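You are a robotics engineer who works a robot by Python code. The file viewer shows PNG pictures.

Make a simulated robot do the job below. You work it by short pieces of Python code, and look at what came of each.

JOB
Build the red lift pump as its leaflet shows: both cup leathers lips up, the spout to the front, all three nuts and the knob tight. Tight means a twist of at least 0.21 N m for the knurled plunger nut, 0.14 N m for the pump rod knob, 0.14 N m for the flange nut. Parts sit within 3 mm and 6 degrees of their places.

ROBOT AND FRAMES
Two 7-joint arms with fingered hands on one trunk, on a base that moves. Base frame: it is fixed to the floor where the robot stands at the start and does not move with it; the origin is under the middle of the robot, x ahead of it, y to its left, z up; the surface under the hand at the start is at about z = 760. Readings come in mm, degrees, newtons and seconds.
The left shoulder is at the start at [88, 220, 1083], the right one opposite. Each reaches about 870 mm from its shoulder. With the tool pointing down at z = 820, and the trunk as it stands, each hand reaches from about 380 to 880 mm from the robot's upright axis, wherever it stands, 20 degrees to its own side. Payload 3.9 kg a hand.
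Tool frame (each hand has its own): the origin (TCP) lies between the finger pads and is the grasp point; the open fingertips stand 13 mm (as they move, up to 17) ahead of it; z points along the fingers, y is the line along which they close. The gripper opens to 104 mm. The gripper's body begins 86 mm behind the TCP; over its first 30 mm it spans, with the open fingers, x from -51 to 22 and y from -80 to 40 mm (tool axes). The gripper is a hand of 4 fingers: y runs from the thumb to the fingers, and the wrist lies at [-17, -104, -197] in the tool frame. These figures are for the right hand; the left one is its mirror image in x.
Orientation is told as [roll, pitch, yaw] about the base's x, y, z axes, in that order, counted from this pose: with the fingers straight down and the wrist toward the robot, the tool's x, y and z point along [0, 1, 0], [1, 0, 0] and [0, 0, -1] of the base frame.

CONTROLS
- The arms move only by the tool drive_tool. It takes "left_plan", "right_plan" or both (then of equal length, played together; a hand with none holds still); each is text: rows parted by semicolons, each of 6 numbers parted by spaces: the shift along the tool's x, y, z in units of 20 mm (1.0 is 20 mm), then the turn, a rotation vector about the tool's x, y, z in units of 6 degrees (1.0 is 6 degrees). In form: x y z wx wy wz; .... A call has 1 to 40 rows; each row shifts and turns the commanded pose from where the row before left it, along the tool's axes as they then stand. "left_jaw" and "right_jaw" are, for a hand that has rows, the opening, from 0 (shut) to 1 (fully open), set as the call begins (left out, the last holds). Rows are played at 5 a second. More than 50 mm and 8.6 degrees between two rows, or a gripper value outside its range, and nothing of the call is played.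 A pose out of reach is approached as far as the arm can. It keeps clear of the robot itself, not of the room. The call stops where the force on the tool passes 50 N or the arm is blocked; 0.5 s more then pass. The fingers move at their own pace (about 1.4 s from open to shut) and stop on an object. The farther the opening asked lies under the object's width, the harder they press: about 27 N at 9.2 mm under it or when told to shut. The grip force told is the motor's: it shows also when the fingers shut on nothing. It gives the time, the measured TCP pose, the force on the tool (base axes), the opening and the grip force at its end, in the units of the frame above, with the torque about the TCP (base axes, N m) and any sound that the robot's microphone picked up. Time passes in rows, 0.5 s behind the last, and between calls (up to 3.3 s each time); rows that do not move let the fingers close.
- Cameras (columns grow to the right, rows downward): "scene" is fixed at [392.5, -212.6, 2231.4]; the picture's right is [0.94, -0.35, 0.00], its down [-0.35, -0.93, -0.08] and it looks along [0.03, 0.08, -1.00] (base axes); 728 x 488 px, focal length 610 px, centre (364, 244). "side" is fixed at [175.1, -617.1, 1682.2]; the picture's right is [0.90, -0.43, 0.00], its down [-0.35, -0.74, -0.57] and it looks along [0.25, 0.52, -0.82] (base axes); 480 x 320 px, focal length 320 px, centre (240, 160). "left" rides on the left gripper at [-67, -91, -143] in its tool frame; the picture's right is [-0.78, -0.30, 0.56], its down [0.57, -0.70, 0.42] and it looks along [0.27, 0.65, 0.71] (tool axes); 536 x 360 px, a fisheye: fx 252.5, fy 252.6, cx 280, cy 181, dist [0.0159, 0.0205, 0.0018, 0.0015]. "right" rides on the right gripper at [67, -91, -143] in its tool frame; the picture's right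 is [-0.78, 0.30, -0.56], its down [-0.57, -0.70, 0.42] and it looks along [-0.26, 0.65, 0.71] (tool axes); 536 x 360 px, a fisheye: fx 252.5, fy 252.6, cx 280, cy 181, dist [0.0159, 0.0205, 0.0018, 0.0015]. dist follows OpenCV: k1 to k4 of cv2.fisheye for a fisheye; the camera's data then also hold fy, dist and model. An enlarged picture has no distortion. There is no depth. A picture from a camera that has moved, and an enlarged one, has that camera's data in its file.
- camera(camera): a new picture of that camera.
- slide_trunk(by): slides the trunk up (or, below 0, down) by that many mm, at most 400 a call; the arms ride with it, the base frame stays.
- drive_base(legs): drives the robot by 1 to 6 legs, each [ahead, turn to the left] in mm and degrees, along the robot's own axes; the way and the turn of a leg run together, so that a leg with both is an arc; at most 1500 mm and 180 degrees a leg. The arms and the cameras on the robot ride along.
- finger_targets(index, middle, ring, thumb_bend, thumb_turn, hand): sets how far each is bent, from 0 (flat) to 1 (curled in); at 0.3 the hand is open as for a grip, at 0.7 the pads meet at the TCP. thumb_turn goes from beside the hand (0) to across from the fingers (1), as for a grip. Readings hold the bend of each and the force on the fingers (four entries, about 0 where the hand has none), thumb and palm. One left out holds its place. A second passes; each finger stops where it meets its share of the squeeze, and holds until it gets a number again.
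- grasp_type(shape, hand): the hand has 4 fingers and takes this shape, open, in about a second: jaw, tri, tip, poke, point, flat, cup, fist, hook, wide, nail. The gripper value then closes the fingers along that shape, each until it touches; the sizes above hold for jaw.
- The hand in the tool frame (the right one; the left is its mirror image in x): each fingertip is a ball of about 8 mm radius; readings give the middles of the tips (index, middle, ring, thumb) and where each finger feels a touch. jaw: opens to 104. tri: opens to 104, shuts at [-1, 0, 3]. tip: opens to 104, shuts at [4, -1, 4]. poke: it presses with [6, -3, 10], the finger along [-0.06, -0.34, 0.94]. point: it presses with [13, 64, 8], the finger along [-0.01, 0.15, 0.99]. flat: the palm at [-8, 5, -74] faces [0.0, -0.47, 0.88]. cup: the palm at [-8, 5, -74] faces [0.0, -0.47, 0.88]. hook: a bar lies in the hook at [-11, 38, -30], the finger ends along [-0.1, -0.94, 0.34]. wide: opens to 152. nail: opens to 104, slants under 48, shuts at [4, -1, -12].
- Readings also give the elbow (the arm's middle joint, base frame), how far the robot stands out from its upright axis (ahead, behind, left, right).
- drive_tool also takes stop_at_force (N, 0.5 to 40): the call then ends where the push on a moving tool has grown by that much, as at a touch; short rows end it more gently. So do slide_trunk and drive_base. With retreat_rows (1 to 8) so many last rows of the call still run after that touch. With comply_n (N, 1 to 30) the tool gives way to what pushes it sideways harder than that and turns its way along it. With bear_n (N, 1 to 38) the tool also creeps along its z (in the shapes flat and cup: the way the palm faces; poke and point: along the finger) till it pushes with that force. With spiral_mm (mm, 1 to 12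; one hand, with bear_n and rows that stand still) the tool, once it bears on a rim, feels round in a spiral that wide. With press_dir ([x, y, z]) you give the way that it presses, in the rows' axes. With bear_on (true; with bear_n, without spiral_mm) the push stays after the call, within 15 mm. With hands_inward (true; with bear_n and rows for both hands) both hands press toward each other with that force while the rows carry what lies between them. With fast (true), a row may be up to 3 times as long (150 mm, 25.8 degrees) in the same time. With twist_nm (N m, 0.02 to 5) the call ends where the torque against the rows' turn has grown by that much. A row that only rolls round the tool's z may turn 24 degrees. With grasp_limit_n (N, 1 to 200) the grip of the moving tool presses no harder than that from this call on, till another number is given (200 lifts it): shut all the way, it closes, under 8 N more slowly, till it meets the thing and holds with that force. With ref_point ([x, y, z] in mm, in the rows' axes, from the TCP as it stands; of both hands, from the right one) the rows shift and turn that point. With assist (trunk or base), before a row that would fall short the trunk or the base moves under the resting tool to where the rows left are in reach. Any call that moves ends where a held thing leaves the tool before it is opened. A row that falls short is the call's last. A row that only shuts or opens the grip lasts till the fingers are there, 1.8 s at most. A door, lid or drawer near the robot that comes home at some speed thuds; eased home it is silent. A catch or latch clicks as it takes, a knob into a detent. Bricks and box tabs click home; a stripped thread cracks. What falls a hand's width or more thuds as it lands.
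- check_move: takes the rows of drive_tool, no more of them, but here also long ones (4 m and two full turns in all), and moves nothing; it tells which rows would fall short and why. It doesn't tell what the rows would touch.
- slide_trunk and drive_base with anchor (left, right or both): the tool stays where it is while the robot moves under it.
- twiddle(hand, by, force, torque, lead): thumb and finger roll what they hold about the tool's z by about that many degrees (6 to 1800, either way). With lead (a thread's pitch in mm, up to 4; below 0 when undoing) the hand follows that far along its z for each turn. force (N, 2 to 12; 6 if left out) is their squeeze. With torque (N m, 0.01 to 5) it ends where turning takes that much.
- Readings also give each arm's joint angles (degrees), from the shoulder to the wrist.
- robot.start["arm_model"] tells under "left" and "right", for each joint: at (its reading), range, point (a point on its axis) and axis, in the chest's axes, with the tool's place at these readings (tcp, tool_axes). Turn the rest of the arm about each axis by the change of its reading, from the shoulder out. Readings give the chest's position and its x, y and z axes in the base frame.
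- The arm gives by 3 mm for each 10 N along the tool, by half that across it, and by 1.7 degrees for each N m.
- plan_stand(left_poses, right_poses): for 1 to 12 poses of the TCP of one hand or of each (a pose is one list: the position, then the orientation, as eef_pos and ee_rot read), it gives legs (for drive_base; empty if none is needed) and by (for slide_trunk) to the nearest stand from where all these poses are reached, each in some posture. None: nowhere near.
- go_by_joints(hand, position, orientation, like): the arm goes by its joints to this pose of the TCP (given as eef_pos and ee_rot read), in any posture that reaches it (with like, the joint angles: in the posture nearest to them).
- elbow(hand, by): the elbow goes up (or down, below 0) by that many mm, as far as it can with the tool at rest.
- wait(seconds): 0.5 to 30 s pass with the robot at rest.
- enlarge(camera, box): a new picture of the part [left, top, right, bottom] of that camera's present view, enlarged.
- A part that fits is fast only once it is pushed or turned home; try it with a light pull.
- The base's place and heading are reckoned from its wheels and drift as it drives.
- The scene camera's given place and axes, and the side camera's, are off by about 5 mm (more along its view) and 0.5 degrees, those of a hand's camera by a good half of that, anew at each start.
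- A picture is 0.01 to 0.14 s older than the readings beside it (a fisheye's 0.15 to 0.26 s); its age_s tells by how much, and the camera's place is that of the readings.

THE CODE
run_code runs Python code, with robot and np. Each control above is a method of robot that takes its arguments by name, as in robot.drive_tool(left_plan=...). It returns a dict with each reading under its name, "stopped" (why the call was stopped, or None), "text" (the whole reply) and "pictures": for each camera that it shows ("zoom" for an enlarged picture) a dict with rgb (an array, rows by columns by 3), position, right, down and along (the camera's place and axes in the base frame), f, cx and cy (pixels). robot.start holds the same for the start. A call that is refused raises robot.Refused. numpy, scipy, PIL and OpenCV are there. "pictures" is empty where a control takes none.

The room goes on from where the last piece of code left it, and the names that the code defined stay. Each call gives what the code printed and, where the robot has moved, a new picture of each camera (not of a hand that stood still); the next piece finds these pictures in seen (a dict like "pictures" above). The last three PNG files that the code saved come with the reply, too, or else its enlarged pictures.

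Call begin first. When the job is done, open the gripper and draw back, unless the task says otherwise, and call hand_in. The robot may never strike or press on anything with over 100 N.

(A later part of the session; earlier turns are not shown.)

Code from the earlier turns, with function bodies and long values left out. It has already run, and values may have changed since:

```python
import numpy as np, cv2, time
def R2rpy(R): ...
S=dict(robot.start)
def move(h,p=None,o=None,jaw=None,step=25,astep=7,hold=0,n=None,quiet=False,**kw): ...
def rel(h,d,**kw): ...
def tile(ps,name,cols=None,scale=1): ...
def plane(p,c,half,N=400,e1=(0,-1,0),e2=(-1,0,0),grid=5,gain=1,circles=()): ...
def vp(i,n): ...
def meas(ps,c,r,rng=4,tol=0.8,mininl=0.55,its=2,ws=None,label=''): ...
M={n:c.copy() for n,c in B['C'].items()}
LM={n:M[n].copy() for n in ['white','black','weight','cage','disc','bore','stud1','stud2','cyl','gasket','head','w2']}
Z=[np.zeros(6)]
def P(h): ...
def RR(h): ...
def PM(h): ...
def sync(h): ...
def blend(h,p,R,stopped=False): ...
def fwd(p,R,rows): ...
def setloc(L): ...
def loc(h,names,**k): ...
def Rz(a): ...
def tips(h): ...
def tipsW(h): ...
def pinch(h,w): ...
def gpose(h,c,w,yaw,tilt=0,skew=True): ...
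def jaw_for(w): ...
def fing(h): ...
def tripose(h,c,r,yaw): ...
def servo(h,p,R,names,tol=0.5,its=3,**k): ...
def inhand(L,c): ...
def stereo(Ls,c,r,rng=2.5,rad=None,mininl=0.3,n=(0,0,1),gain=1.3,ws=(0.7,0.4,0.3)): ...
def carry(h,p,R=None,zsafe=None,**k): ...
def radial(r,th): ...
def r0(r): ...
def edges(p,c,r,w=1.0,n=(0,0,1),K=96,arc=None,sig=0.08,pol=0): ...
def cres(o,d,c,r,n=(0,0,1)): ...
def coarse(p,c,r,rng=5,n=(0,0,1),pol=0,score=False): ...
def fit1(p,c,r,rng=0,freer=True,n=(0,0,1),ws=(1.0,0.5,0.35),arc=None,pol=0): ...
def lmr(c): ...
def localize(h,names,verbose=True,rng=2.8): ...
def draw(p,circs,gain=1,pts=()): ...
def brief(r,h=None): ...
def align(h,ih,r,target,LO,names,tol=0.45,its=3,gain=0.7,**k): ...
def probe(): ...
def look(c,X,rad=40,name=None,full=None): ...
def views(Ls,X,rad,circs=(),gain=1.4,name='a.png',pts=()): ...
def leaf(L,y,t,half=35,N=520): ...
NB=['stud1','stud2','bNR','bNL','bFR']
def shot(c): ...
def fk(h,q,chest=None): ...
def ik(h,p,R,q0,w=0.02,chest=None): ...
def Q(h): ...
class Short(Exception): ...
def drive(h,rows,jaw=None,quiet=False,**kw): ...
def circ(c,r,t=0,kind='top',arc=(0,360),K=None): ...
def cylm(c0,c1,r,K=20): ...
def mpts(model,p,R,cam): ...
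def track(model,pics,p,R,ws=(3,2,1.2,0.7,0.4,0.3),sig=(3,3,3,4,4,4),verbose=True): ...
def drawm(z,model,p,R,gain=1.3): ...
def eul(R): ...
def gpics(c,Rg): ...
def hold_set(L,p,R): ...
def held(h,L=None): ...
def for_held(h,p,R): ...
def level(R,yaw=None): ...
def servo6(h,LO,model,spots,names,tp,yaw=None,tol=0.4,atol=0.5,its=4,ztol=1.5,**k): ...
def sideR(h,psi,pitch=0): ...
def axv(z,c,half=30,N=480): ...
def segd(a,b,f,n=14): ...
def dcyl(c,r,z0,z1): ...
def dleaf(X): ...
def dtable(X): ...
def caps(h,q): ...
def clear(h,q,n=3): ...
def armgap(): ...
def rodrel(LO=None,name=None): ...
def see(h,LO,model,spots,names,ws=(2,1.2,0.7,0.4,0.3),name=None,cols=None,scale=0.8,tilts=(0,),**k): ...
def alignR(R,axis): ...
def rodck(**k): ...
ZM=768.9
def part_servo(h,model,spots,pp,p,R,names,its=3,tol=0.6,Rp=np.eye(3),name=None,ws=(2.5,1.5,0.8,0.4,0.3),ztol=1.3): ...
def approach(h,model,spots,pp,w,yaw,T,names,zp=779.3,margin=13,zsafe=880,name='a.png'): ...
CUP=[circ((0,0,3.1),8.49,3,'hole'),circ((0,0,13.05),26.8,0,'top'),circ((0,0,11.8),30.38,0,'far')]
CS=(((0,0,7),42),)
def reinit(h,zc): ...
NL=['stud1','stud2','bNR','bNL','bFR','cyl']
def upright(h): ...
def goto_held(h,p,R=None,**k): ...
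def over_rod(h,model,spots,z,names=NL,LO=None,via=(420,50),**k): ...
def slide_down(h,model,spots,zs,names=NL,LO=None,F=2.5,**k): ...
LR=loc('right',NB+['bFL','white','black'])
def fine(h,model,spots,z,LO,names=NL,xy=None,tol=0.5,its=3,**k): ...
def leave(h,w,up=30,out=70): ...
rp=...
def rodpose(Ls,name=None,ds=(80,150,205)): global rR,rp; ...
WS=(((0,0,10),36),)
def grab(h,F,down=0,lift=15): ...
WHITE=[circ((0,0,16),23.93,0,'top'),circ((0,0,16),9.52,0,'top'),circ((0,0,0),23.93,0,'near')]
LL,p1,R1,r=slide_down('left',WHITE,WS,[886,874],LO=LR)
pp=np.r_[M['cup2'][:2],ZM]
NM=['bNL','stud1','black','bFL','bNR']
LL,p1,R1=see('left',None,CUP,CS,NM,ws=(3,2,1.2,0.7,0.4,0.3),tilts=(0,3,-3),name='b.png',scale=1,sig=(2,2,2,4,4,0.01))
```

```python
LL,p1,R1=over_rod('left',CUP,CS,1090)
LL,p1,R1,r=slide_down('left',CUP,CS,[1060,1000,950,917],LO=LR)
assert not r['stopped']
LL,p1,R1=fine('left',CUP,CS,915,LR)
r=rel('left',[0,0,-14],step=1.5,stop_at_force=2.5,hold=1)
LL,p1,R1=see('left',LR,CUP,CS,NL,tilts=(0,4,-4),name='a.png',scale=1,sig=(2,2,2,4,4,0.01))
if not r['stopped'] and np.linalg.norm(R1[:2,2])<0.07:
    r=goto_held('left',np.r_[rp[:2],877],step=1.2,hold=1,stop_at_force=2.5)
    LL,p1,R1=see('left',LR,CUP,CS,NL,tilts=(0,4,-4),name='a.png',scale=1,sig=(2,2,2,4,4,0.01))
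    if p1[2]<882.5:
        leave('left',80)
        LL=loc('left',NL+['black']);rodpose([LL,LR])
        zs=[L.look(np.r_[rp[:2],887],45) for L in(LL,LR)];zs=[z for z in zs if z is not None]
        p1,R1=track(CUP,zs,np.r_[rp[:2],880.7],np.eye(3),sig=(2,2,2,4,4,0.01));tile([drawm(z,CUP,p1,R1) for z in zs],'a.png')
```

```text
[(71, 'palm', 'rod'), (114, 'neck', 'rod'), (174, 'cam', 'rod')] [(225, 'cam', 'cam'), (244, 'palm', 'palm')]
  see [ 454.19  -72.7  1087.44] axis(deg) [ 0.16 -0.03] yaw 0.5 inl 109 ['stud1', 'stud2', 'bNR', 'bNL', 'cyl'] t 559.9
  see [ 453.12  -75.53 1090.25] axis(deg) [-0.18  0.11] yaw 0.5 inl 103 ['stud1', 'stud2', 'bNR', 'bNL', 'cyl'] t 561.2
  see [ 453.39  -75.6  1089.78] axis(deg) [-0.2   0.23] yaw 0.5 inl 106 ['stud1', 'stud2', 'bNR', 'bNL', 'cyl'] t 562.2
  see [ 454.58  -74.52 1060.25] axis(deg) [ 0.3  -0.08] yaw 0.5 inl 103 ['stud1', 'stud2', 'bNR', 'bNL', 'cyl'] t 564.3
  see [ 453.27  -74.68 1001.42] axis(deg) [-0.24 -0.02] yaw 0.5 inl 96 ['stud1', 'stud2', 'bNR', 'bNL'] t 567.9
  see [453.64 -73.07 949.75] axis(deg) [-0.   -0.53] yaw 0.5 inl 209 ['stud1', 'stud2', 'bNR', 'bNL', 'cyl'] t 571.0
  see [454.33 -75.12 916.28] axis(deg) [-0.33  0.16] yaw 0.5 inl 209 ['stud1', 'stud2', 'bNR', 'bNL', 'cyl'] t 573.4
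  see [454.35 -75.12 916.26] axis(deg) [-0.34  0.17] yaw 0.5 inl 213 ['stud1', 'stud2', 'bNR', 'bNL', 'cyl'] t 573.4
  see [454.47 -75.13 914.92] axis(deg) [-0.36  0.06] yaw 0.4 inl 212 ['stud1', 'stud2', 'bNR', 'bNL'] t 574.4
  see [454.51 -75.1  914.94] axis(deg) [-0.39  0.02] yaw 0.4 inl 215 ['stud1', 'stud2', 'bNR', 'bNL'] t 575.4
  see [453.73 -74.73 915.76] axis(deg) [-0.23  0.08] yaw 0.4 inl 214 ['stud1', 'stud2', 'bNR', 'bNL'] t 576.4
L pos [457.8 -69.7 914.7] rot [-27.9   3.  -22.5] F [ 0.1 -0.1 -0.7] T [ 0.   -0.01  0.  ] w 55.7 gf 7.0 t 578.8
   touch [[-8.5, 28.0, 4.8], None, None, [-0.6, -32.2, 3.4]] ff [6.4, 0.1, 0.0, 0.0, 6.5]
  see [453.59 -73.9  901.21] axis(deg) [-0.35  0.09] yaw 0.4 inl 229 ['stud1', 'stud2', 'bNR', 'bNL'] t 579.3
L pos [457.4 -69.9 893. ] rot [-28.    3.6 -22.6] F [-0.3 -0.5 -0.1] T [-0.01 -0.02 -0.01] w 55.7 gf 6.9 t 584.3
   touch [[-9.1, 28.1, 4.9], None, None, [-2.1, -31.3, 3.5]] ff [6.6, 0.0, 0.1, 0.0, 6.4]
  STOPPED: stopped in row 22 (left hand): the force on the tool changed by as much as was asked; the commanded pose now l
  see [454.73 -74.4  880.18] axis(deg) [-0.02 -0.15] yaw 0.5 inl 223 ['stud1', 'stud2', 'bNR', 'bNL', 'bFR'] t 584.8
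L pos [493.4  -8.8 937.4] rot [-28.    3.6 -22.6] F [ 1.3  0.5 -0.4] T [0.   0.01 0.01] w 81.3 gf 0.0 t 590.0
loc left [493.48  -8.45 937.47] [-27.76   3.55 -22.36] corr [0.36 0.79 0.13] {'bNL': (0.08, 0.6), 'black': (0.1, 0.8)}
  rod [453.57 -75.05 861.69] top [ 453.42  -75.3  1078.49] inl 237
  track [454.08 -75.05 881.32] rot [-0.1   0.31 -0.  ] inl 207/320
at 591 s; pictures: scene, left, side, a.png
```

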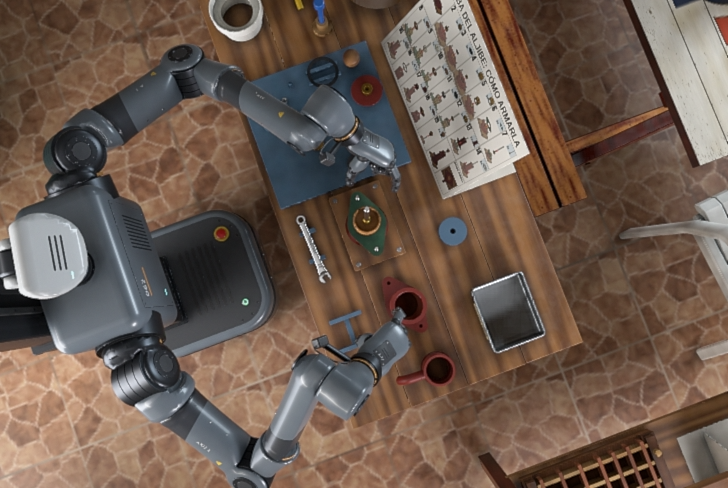

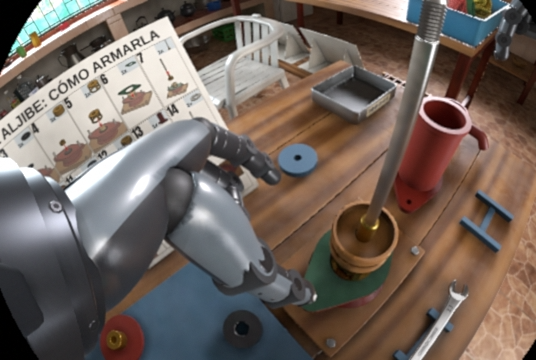

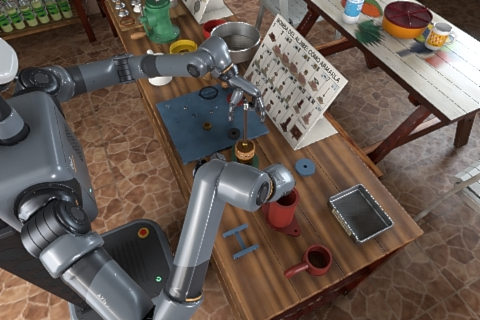

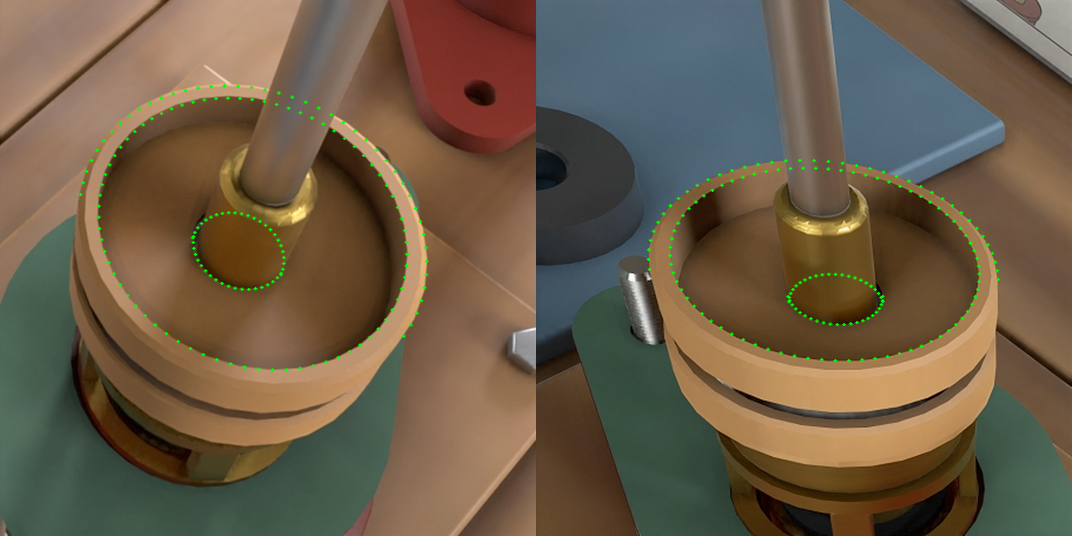

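```python
BLACK=[circ((0,0,14),23.9,0,'top'),circ((0,0,14),9.54,0,'top'),circ((0,0,0),23.9,0,'near')]
pp=np.r_[M['black'][:2],ZM];del LM['black']
NM=['bNL','stud1','bFL','bNR']
LL,p1,R1=approach('left',BLACK[:2],WS,pp,48,-30,28,NM,zp=779.3,zsafe=900)
grab('left',8);reinit('left',11)
LL,p1,R1=see('left',None,BLACK,WS,NM,ws=(3,2,1.2,0.7,0.4,0.3),tilts=(0,3,-3),name='b.png',scale=1,sig=(2,2,2,4,4,0.01))
assert np.linalg.norm(R1[:2,2])<0.08
LL,p1,R1=over_rod('left',BLACK,WS,1090)
LL,p1,R1,r=slide_down('left',BLACK,WS,[1055,1000,950,917],LO=LR)
assert not r['stopped']
LL,p1,R1=fine('left',BLACK,WS,915,LR)
r=rel('left',[0,0,-12],step=1.5,stop_at_force=2.5,hold=1)
LL,p1,R1=see('left',LR,BLACK,WS,NL,tilts=(0,4,-4),name='a.png',scale=1,sig=(2,2,2,4,4,0.01))
```

```text
L pos [488.8  80.4 806.9] rot [-28.    2.8 -21.5] F [ 0.4  0.5 -0.7] T [ 0.   -0.01 -0.02] w 61.5 gf 0.1 t 593.6
[(72, 'palm', 'table'), (98, 'palm', 'pump'), (99, 'neck', 'table')] [(328, 'upper', 'upper'), (401, 'cam', 'palm')]
  part at [484.94  76.4  769.36] inl 98 err [-1.14 -0.08  1.9 ] ['bNL', 'stud1', 'bFL', 'bNR']
  part at [485.11  75.74 768.88] inl 98 err [-0.1   0.73 -0.91] ['bNL', 'stud1', 'bNR']
L pos [487.9  80.  783.7] rot [-28.    2.9 -21.6] F [ 0.1  1.  -0.9] T [ 0.    0.   -0.01] w 61.5 gf 0.1 t 597.4
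  part at [485.    76.79 769.59] inl 103 err [ 0.1  -0.3  -1.37] ['stud1', 'bFL', 'bNR']
  part at [484.98  76.83 769.65] inl 105 err [-0.07 -0.18 -0.19] ['stud1', 'bFL', 'bNR']
L pos [487.8  81.2 782.4] rot [-28.    3.  -21.5] F [-0.1  -0.04  0.43] T [0.   0.05 0.  ] w 43.6 gf 7.9 t 600.5
   touch [[-6.7, 18.6, 2.9], None, None, [1.8, -28.0, 3.2]] ff [6.5, 0.0, 0.0, 0.1, 7.3]
L pos [489.1  81.8 795.6] rot [-27.9   3.  -21.6] F [ 0.1 -0.7 -0.4] T [-0.01  0.    0.01] w 40.6 gf 8.3 t 602.0
   touch [[-6.8, 20.0, 4.4], None, None, [0.4, -27.2, 1.7]] ff [7.5, 0.0, 0.0, 0.0, 7.5]
  see [483.45  78.57 783.18] axis(deg) [-0.41  0.39] yaw 0.1 inl 106 ['bNL', 'stud1', 'bNR'] t 602.5
[(72, 'palm', 'rod'), (113, 'neck', 'rod'), (175, 'cam', 'rod')] [(221, 'cam', 'cam'), (241, 'palm', 'palm')]
  see [ 453.34  -76.3  1088.95] axis(deg) [0.37 0.17] yaw 0.2 inl 108 ['stud1', 'stud2', 'bNR', 'bNL', 'bFR', 'cyl'] t 610.9
  see [ 454.97  -73.75 1089.  ] axis(deg) [-0.61 -0.23] yaw 0.2 inl 106 ['stud1', 'stud2', 'bNR', 'bNL', 'bFR', 'cyl'] t 611.8
  see [ 453.24  -75.91 1091.46] axis(deg) [0.02 0.03] yaw 0.2 inl 105 ['stud1', 'stud2', 'bNR', 'bNL', 'bFR', 'cyl'] t 612.8
  see [ 453.61  -75.58 1054.25] axis(deg) [0.66 0.05] yaw 0.2 inl 105 ['stud1', 'stud2', 'bNR', 'bNL', 'bFR', 'cyl'] t 615.5
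  see [ 452.71  -74.1  1000.52] axis(deg) [-0.17 -0.15] yaw 0.2 inl 93 ['stud1', 'stud2', 'bNR', 'bNL', 'cyl'] t 618.6
  see [454.79 -74.56 950.5 ] axis(deg) [-0.23 -0.02] yaw 0.1 inl 211 ['stud1', 'stud2', 'bNR', 'bNL', 'cyl'] t 621.8
  see [452.08 -75.85 916.96] axis(deg) [0.59 0.42] yaw 0.1 inl 221 ['stud1', 'stud2', 'bNR', 'bNL', 'bFR', 'cyl'] t 624.3
  see [452.08 -75.86 916.98] axis(deg) [0.6  0.38] yaw 0.1 inl 218 ['stud1', 'stud2', 'bNR', 'bNL', 'bFR', 'cyl'] t 624.3
  see [454.34 -75.44 915.53] axis(deg) [0.71 0.27] yaw 0.2 inl 228 ['stud1', 'stud2', 'bNR', 'bNL', 'bFR'] t 625.4
  see [453.43 -75.44 914.41] axis(deg) [0.67 0.14] yaw 0.2 inl 227 ['stud1', 'stud2', 'bNR', 'bNL', 'bFR'] t 626.7
L pos [457.7 -71.5 915.8] rot [-27.9   3.2 -21.4] F [-0.4  0.2 -0.3] T [ 0.02 -0.02  0.  ] w 40.6 gf 8.3 t 628.6
   touch [[-6.8, 20.7, 4.3], None, None, [-0.1, -26.0, 2.2]] ff [8.2, 0.1, 0.0, 0.0, 8.2]
  see [454.08 -74.21 901.87] axis(deg) [-0.18  0.49] yaw 0.1 inl 226 ['stud1', 'stud2', 'bNR', 'bNL', 'bFR', 'cyl'] t 629.1
at 629 s; pictures: scene, left, side, b.png, a.png
```

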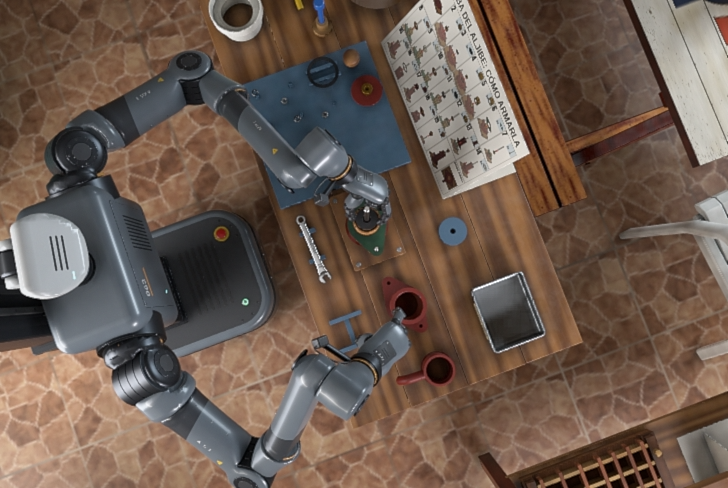

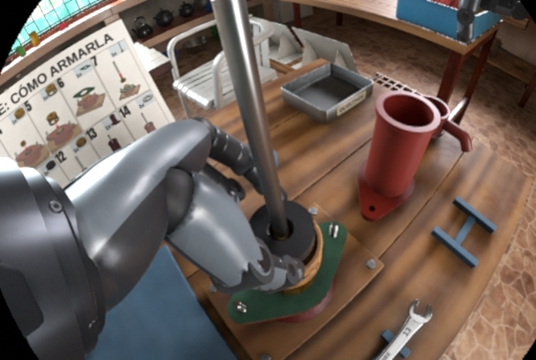

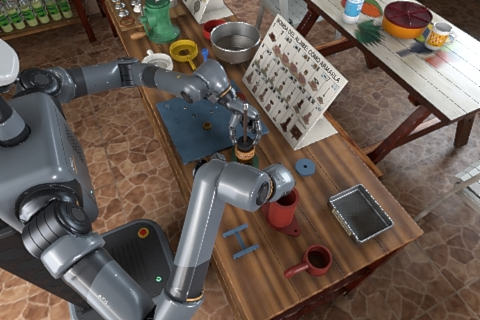

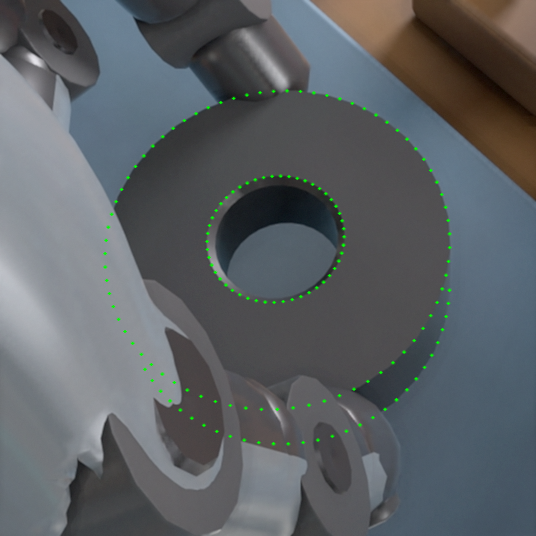

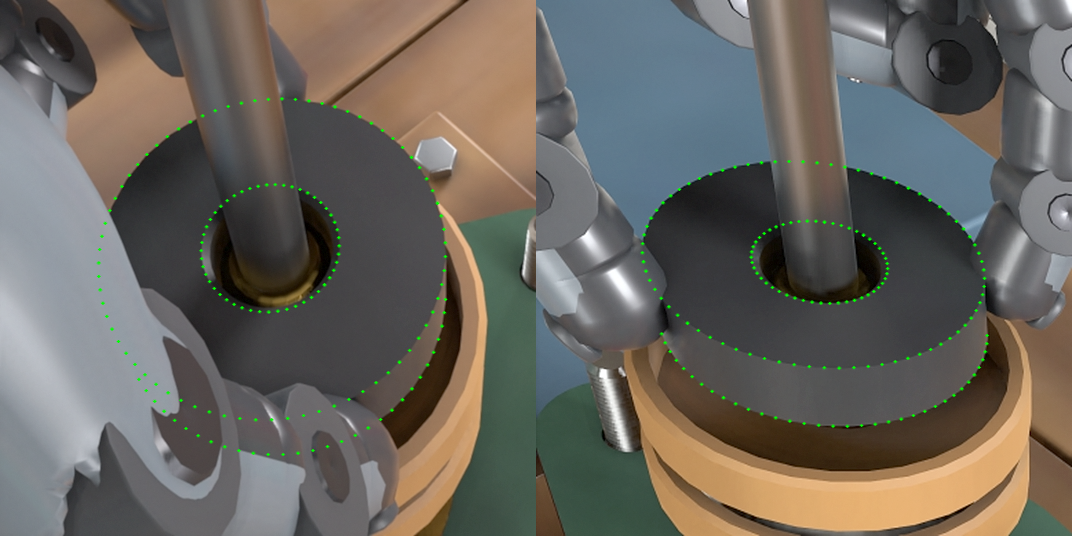

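```python
LL,p1,R1,r=slide_down('left',BLACK,WS,[894],LO=LR)
leave('left',64)
LL=loc('left',NL+['bFL']);rodpose([LL,LR])
zs=[L.look(np.r_[rp[:2],895],45) for L in(LL,LR)];zs=[z for z in zs if z is not None]
p1,R1=track(BLACK[:2],zs,np.r_[rp[:2],883.7],np.eye(3),sig=(2,2,2,4,4,0.01));ims=[drawm(z,BLACK[:2],p1,R1) for z in zs]
move('left',[440,230,880],[0,0,-20],hold=1,quiet=True)
LL=loc('left',['bNL','bFL','stud1','w2','bNR'])
z=LL.look(np.array([412,158,778.]),25);z0=vp(0,'knurl')
kn=meas([z,z0],(412,158,781),8.6,rng=5,label='knurl hole',tol=1.3,mininl=0.4)
tile(ims+[draw(z,[(kn[:3],kn[3])] if kn is not None else [],1.4),plane(z,(412,158,781) if kn is None else kn[:3],22,536,gain=1.4)],'a.png',2,0.9)
```

```text
see [453.08 -74.7  894.61] axis(deg) [-0.01 -0.17] yaw 0.2 inl 234 ['stud1', 'stud2', 'bNR', 'bNL', 'bFR'] t 630.4
L pos [494.4 -10.9 950.9] rot [-27.5   3.7 -21.3] F [ 0.3  0.5 -0.2] T [-0.01  0.03  0.01] w 66.3 gf 0.0 t 635.7
loc left [494.15 -11.77 949.73] [-27.47   3.71 -21.36] corr [-0.64  0.62 -0.63] {'stud1': (0.07, 1.0), 'stud2': (0.15, 0.8), 'bNR': (0.08, 0.5), 'bFR': (0.14, 0.5), 'cyl': (0.15, 0.5)}
  rod [453.79 -74.65 861.55] top [ 453.94  -74.62 1078.35] inl 242
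  track [454.43 -74.51 883.3 ] rot [-0.14  0.16 -0.  ] inl 208/246
loc left [438.64 230.3  882.16] [  0.13   0.2  -20.13] corr [ 0.6  -0.77  0.23] {'bNL': (0.14, 0.6), 'stud1': (0.08, 0.9), 'w2': (0.04, 1.0), 'bNR': (0.07, 0.7)}
knurl hole [412.02 153.87 779.49] r 8.57 rms 0.04 [0, 1]
at 640 s; pictures: scene, left, side, a.png
```

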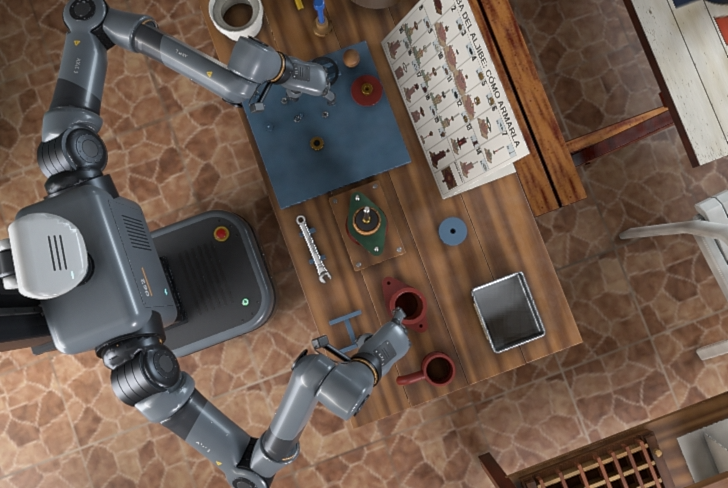

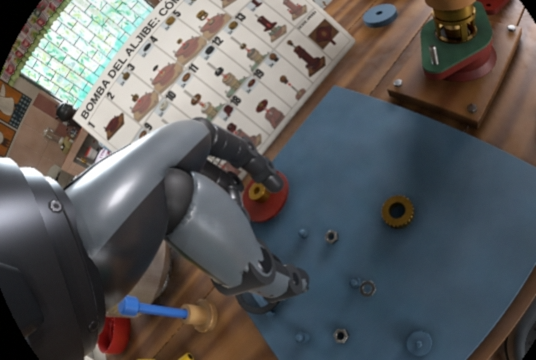

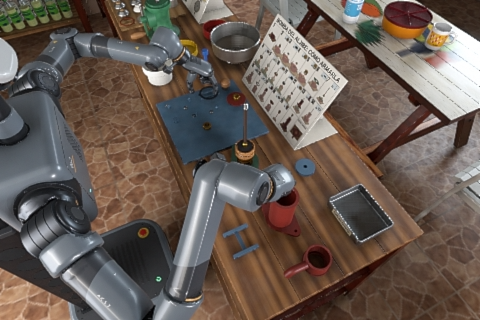

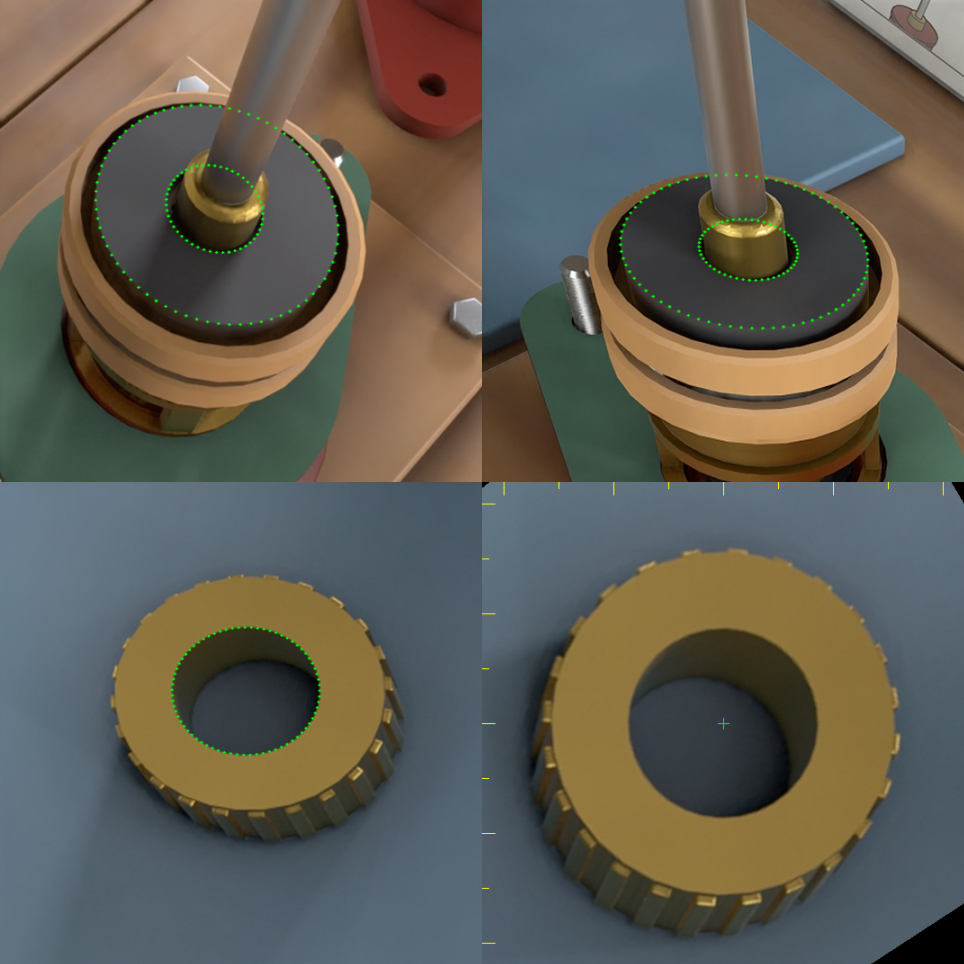

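```python
zk=z
for yaw in range(60,-151,-30):
    p,R=gpose('left',[454,-74.5,912],32,yaw,28);q,e=ik('left',p,R,[45,45,-30,100,50,-70,60]);print(yaw,q.round(0),round(e,1),clear('left',q,2))
p,R=gpose('left',[412,154,779.2],32,0,28)
carry('left',p+[0,0,45],R,zsafe=880,jaw=0.42)
LL=loc('left',['bNL','bFL','stud1','bNR']);z=LL.look(np.array([412,154,778.]),25)
kn=meas([z,zk],(412,154,780),8.57,rng=3,label='knurl hole',tol=1,mininl=0.4)
meas([z,zk],kn[:3],15.5,rng=0.5,label='knurl body',tol=1,mininl=0.3)
tile([draw(z,[(kn[:3],kn[3]),(np.r_[kn[:2],ZM],15.5),(np.r_[kn[:2],ZM],8.57)],1.4)],'a.png')
```

```text
60 [  85.   23.  -76.  100.   53. -113.  169.] 0.0 [(21, 'palm', 'rod'), (48, 'neck', 'rod')]
30 [  53.   15.  -51.  107.   13. -108.  116.] 0.0 [(20, 'palm', 'rod'), (48, 'neck', 'rod')]
0 [ 50.  26. -46. 112.  29. -88.  91.] 0.0 [(20, 'palm', 'rod'), (48, 'neck', 'rod')]
-30 [ 53.  31. -41. 106.  55. -74.  58.] 0.0 [(19, 'palm', 'rod'), (47, 'neck', 'rod')]
-60 [ 58.  24. -34.  88.  77. -80.  18.] 0.0 [(19, 'palm', 'rod'), (47, 'neck', 'rod')]
-90 [ 70.  12. -27.  59.  85. -97. -18.] 0.0 [(19, 'palm', 'rod'), (46, 'neck', 'rod')]
-120 [  91.    0.  -32.   21.   91. -108.  -56.] 15.4 [(5, 'palm', 'rod'), (34, 'neck', 'rod')]
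-150 [  97.   -2.  -54.   21.  105. -113.  -80.] 40.7 [(-15, 'palm', 'rod'), (4, 'neck', 'rod')]
L pos [413.2 159.5 825.9] rot [-27.9   4.   10.9] F [-1.1 -0.4  0.2] T [ 0.01  0.   -0.01] w 43.2 gf 0.0 t 642.8
loc left [413.19 158.78 824.65] [-27.73   3.89  11.03] corr [ 0.32 -0.58 -0.26] {'bNL': (0.1, 0.5), 'bFL': (0.12, 0.6), 'stud1': (0.09, 0.9)}
knurl hole [411.45 154.18 781.26] r 8.54 rms 0.05 [0, 1]
knurl body [411.46 154.16 781.15] r 15.51 rms 0.05 [0, 1]
at 643 s; pictures: scene, left, side, a.png
```

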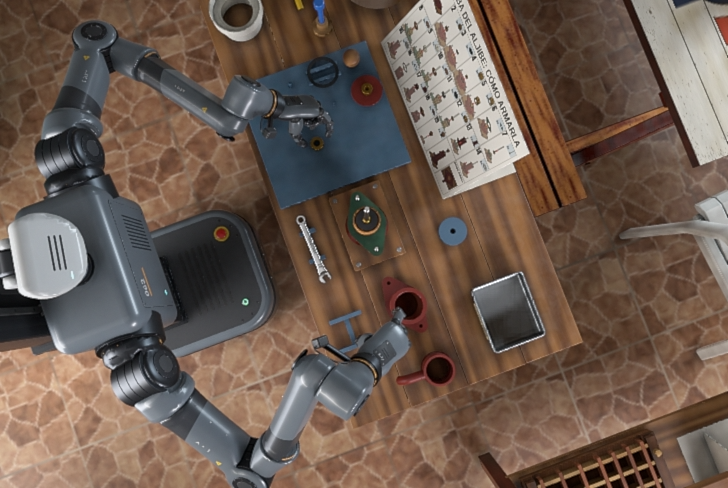

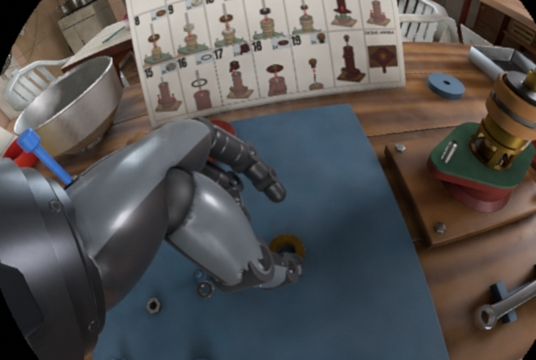

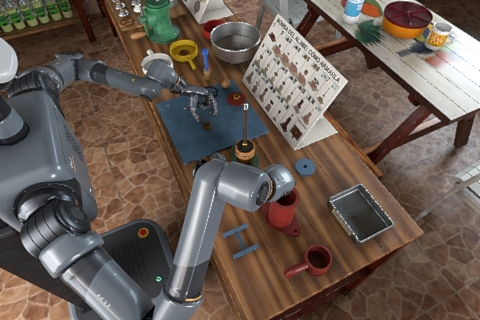

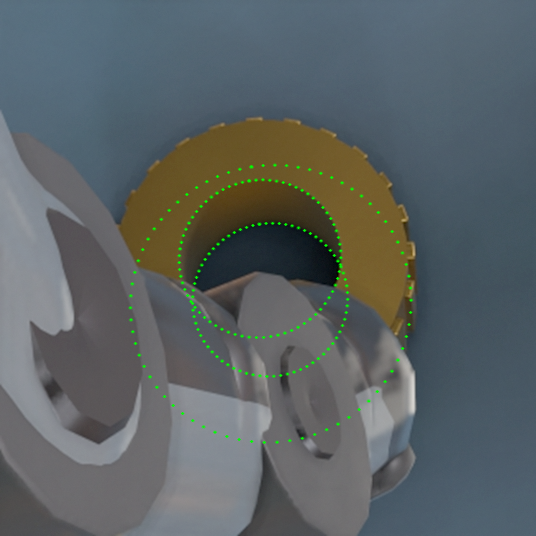

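```python
KN=[circ((0,0,12),8.55,0,'top'),circ((0,0,12),15.5,0,'top'),circ((0,0,0),8.55,0,'far')]
KS=(((0,0,8),26),)
pp=np.array([411.5,154.2,ZM]);NM=['bNL','stud1','bFL','bNR']
LL,p1,R1=approach('left',KN,KS,pp,32,0,28,NM,zp=778.8,zsafe=820)
grab('left',8,down=2);reinit('left',9.5)
LL,p1,R1=see('left',None,KN,KS,NM,ws=(3,2,1.2,0.7,0.4,0.3),tilts=(0,3,-3),name='b.png',scale=1,sig=(2,2,2,4,4,0.01))
```

```text
L pos [411.1 161.5 808.4] rot [-27.8   4.1  10.9] F [0.6 0.2 0.4] T [0.03 0.01 0.02] w 43.3 gf 0.1 t 644.4
[(73, 'palm', 'table'), (101, 'neck', 'table'), (156, 'wrist', 'table')] [(329, 'upper', 'upper'), (420, 'cam', 'cam')]
  part at [411.67 154.31 769.2 ] inl 107 err [ 0.19 -0.76  0.25] ['bNL', 'stud1', 'bFL']
L pos [410.3 159.6 782.5] rot [-27.8   4.1  10.9] F [-0.2 -0.1  0.2] T [-0.01  0.02 -0.03] w 43.3 gf 0.0 t 646.7
  part at [411.64 154.11 769.29] inl 123 err [ 0.26  0.02 -0.8 ] ['bNL', 'stud1', 'bFL']
L pos [411.  158.4 780.2] rot [-27.9   4.   10.9] F [1.  0.4 0. ] T [-0.04 -0.04 -0.01] w 43.3 gf 0.1 t 648.2
   touch [[-4.9, 30.6, 13.2], None, None, None] ff [1.0, 0.0, 0.0, 0.0, 0.4]
L pos [409.  158.6 781. ] rot [-27.8   4.2  10.9] F [-0.37 -0.23  2.25] T [0.   0.09 0.  ] w 25.9 gf 0.6 t 649.1
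   touch [[-5.6, 12.6, 4.4], None, None, [4.8, -26.1, 10.8]] ff [1.1, 0.1, 0.0, 0.1, 3.7]
L pos [411.  158.8 794.9] rot [-27.8   4.1  10.9] F [ 0.2 -0.4 -0.2] T [-0.02 -0.01  0.  ] w 24.8 gf 3.6 t 650.5
   touch [[-6.8, 12.4, 4.0], None, None, [-1.0, -17.9, 2.7]] ff [3.4, 0.0, 0.0, 0.0, 3.5]
  see [409.3  154.52 782.96] axis(deg) [0.08 1.32] yaw 0.1 inl 109 ['bNL', 'stud1', 'bFL'] t 651.0
at 651 s; pictures: scene, left, side, a.png, b.png
```

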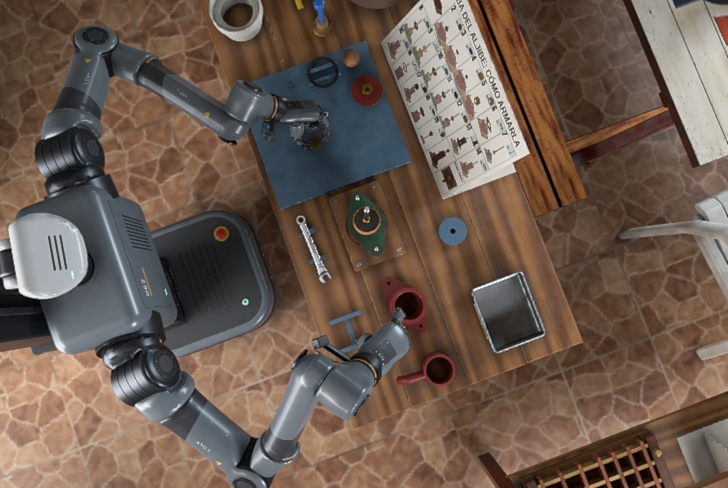

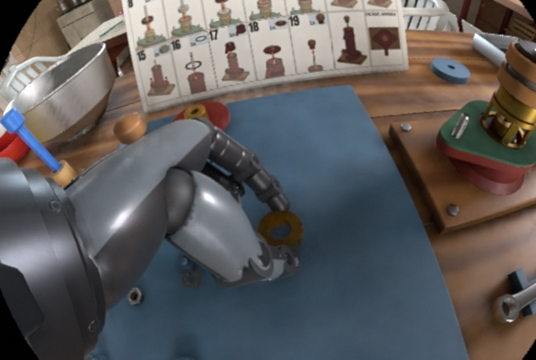

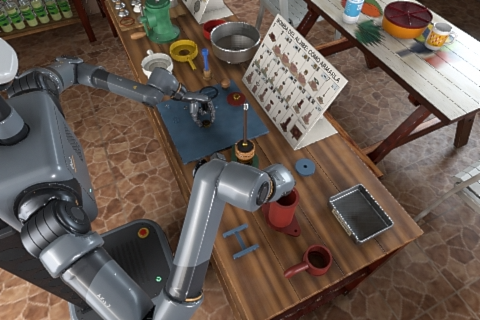

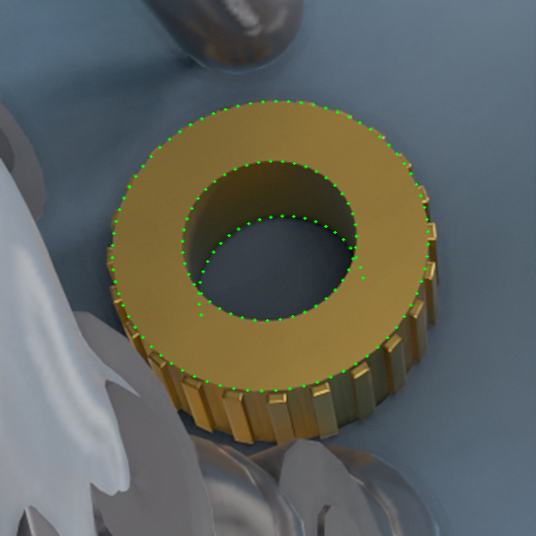

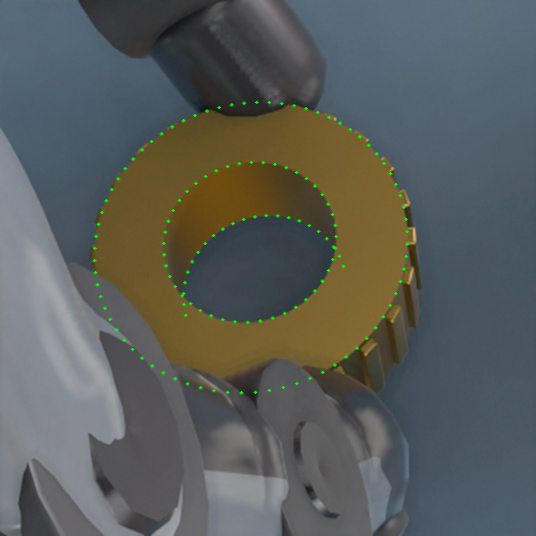

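```python
import types,inspect
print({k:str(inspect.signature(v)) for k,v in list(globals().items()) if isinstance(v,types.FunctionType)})
print({k:v for k,v in S.items() if k not in('text','arm_model')})
print(LM); print(NB,NL); print(M)
```

```text
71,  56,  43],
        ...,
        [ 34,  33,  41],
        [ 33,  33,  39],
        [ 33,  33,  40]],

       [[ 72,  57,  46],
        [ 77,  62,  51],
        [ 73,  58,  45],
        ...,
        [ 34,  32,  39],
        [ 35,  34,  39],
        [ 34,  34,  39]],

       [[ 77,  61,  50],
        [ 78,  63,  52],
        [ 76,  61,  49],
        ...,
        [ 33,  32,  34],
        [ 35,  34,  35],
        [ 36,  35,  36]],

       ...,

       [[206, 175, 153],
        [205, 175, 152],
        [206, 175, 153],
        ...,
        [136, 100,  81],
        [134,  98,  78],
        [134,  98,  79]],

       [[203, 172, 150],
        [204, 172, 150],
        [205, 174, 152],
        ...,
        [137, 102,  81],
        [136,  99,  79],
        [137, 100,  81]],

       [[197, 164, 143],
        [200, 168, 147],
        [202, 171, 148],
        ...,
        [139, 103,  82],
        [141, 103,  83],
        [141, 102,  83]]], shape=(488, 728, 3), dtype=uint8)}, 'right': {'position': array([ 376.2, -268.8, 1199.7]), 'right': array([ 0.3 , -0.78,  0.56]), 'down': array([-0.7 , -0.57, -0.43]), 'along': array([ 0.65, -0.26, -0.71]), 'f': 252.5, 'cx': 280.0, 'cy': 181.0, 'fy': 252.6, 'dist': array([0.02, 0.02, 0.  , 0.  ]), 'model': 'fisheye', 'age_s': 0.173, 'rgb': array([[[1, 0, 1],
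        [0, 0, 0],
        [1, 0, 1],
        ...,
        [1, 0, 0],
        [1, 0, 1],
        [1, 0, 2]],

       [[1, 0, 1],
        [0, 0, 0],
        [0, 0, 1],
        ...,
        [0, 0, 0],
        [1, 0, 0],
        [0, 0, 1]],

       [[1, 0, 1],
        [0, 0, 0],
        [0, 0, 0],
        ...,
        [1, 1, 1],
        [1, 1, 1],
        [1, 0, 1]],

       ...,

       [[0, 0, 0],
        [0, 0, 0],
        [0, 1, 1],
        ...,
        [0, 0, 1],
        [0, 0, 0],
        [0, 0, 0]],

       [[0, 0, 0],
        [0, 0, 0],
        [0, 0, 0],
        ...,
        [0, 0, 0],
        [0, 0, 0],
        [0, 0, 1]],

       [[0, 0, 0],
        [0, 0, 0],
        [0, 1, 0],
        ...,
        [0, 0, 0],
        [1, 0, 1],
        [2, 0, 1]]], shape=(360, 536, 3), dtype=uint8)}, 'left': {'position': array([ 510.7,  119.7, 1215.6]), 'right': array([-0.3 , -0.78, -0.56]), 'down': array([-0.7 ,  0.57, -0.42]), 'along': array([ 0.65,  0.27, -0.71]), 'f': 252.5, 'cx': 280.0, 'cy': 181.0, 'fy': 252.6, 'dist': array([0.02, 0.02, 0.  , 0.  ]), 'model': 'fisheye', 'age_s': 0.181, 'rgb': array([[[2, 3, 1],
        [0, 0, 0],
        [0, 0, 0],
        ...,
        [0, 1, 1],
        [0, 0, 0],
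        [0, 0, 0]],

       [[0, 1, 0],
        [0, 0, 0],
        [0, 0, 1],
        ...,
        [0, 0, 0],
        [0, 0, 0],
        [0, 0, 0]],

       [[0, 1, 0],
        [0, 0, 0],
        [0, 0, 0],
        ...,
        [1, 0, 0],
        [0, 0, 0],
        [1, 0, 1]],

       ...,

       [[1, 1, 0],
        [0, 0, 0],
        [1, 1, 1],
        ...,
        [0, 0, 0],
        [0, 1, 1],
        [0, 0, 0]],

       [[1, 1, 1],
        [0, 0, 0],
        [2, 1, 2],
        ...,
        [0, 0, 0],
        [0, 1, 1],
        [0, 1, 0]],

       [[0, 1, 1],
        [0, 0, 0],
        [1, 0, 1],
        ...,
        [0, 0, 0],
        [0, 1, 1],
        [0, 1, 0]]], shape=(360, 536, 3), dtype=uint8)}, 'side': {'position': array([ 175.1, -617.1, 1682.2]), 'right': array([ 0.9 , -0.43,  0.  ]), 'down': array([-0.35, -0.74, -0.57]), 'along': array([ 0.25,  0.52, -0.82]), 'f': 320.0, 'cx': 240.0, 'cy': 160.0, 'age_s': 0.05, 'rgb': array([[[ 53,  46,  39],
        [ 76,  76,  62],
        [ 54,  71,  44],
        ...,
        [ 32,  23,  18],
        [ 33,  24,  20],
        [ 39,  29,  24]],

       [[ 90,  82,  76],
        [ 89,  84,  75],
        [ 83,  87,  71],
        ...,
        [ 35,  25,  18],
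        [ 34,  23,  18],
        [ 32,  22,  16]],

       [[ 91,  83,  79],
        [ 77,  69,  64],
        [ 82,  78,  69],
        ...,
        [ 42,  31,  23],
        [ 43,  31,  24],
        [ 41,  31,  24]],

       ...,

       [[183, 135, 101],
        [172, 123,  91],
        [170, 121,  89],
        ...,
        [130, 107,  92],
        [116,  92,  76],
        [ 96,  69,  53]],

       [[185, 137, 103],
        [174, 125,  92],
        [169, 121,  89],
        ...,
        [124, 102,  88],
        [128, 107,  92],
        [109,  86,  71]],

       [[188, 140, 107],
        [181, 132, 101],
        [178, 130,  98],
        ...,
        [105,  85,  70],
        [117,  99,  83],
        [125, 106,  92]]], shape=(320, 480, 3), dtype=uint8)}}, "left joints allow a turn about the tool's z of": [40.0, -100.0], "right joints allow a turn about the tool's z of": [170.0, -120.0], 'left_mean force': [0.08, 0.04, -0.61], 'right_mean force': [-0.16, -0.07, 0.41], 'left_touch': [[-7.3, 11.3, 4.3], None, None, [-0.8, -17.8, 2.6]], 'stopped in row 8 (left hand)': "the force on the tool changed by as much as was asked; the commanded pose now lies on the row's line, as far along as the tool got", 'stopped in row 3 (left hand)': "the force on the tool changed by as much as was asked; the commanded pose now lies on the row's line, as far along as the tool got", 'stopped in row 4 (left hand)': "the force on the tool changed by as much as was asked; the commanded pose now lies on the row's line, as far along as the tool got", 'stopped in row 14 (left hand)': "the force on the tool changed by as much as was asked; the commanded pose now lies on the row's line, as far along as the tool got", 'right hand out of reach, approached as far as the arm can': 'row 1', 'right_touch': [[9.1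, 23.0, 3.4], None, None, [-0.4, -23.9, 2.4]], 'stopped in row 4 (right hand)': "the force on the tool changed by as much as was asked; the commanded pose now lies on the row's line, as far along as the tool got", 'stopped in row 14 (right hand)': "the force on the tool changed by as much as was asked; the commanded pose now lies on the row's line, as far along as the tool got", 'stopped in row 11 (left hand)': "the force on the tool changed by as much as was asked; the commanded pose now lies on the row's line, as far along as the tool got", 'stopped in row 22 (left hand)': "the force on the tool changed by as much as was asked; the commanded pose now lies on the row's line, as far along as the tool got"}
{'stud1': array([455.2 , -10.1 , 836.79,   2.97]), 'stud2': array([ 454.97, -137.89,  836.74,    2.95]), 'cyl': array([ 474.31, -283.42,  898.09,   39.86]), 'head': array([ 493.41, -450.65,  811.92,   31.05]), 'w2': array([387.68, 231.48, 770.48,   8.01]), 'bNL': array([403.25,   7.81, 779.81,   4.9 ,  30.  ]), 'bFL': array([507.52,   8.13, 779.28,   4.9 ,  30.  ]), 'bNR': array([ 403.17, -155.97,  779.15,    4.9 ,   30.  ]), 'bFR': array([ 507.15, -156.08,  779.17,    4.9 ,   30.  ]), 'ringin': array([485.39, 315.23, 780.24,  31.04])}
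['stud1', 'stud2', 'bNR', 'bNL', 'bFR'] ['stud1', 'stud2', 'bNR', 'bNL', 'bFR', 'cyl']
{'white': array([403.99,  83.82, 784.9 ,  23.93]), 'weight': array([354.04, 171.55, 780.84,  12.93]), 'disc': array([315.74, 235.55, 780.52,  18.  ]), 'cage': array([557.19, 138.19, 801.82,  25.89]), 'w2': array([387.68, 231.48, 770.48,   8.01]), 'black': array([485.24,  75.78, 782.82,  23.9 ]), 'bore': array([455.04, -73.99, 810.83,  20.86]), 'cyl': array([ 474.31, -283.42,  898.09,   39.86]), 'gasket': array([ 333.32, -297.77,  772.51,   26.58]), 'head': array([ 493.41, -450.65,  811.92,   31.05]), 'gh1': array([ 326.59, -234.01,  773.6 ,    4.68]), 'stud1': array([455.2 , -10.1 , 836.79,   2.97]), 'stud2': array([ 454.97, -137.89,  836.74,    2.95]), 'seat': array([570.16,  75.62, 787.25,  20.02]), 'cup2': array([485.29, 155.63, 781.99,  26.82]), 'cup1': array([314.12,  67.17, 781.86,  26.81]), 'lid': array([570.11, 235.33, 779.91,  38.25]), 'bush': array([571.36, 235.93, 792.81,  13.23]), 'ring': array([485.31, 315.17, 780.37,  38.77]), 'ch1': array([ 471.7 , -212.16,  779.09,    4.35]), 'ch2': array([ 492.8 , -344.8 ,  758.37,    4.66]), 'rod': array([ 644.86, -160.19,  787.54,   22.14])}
at 651 s; pictures: none, as the robot has not moved
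```

```python
r=drive('left',Z*3,jaw=0.0,grasp_limit_n=8); fing('left')
L,p,R=over_rod('left',KN,KS,1090,name='a.png')
brief(S|{'text':'','stopped':None},'left') if False else None
print(P('left'),R2rpy(RR('left')),S['left_finger_force'],S['left_touch'])
```

```text
L pos [411.2 158.9 795. ] rot [-27.8   4.1  10.9] F [ 0.    0.2  -0.82] T [ 0.01  0.02 -0.01] w 24.8 gf 3.7 t 651.7
   touch [[-7.3, 12.1, 4.0], None, None, [-0.2, -18.0, 3.0]] ff [3.5, 0.0, 0.0, 0.0, 3.5]
  tips [[-7.9, 17.4, 3.6], [11.4, -3.6, -52.7], [-0.7, -25.1, 3.2]] ff [3.5, 0.0, 0.0, 0.0, 3.5, 0.0] {'left_touch': [[-7.3, 12.1, 4.0], None, None, [-0.2, -18.0, 3.0]]}
[(73, 'palm', 'rod'), (115, 'neck', 'rod'), (175, 'cam', 'rod')] [(178, 'cam', 'cam'), (204, 'neck', 'cam')]
  see [ 451.6   -74.33 1089.13] axis(deg) [-0.68  1.49] yaw 0.1 inl 110 ['stud1', 'stud2', 'bNR', 'bNL', 'bFR', 'cyl'] t 660.3
  see [ 454.07  -73.69 1090.69] axis(deg) [0.21 0.13] yaw 0.2 inl 111 ['stud1', 'stud2', 'bNR', 'bNL', 'bFR', 'cyl'] t 661.5
[ 456.89  -69.8  1101.67] [-24.82   3.72  11.25] 3.6 [[-6.3, 11.1, 3.7], None, None, [-1.1, -18.0, 2.4]]
at 662 s; pictures: scene, left, side, a.png
```

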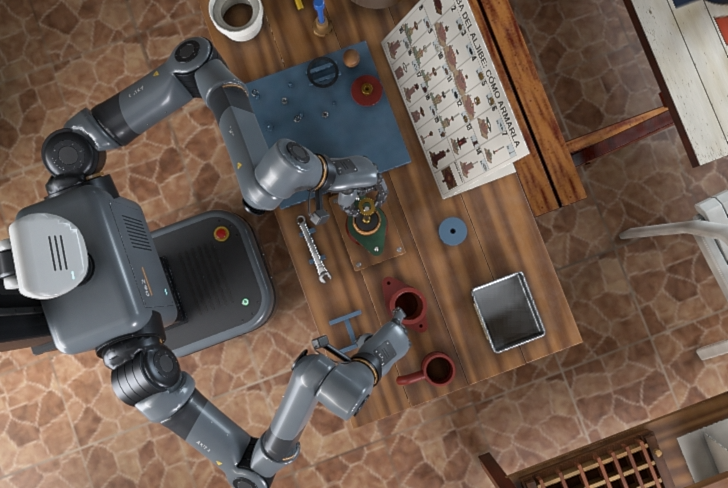

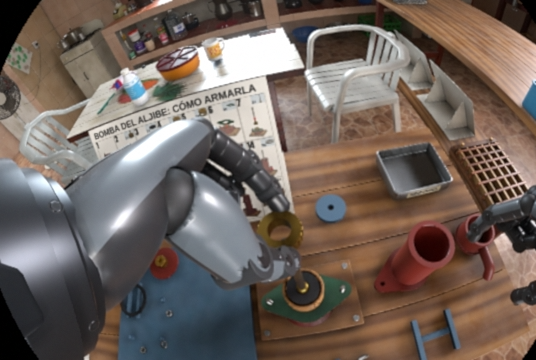

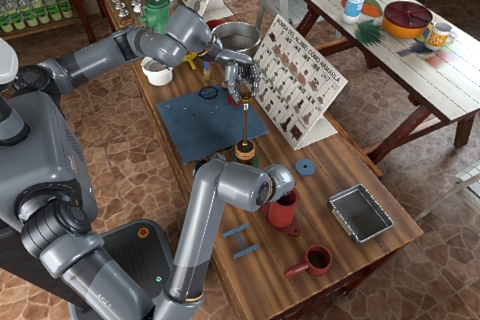

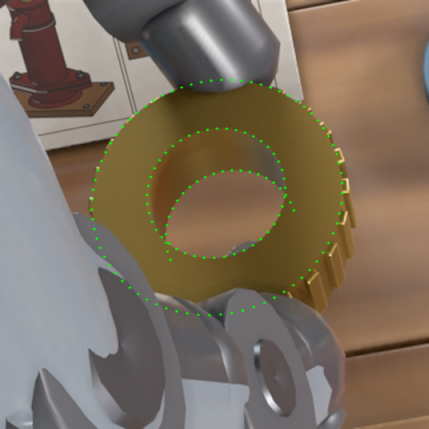

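```python
L,p,R,r=slide_down('left',KN,KS,[1055,1000,950,919],LO=LR,name='a.png')
print(r['stopped'],S['left_finger_force'],S['left_touch'],clear('left',Q('left')),armgap())
```

```text
see [ 453.78  -75.83 1054.87] axis(deg) [-0.13  0.81] yaw 0.2 inl 91 ['stud1', 'stud2', 'bNR', 'bNL', 'bFR', 'cyl'] t 664.0
  see [454.36 -73.89 999.53] axis(deg) [-0.48 -0.28] yaw 0.1 inl 94 ['stud1', 'stud2', 'bNR', 'bFR', 'cyl'] t 667.1
  see [453.47 -74.08 949.56] axis(deg) [-0.14  0.25] yaw 0.2 inl 184 ['stud2', 'bNR', 'bNL', 'bFR'] t 670.0
  see [454.24 -74.21 919.74] axis(deg) [0.17 0.39] yaw 0.1 inl 174 ['stud2', 'bNR', 'bNL', 'bFR', 'cyl'] t 672.4
None 3.7 [[-6.8, 10.5, 4.1], None, None, [-1.5, -18.0, 3.6]] [(11, 'palm', 'rod'), (38, 'neck', 'rod'), (48, 'cam', 'rod')] [(162, 'cam', 'cam'), (177, 'cam', 'palm')]
at 672 s; pictures: scene, left, side, a.png
```

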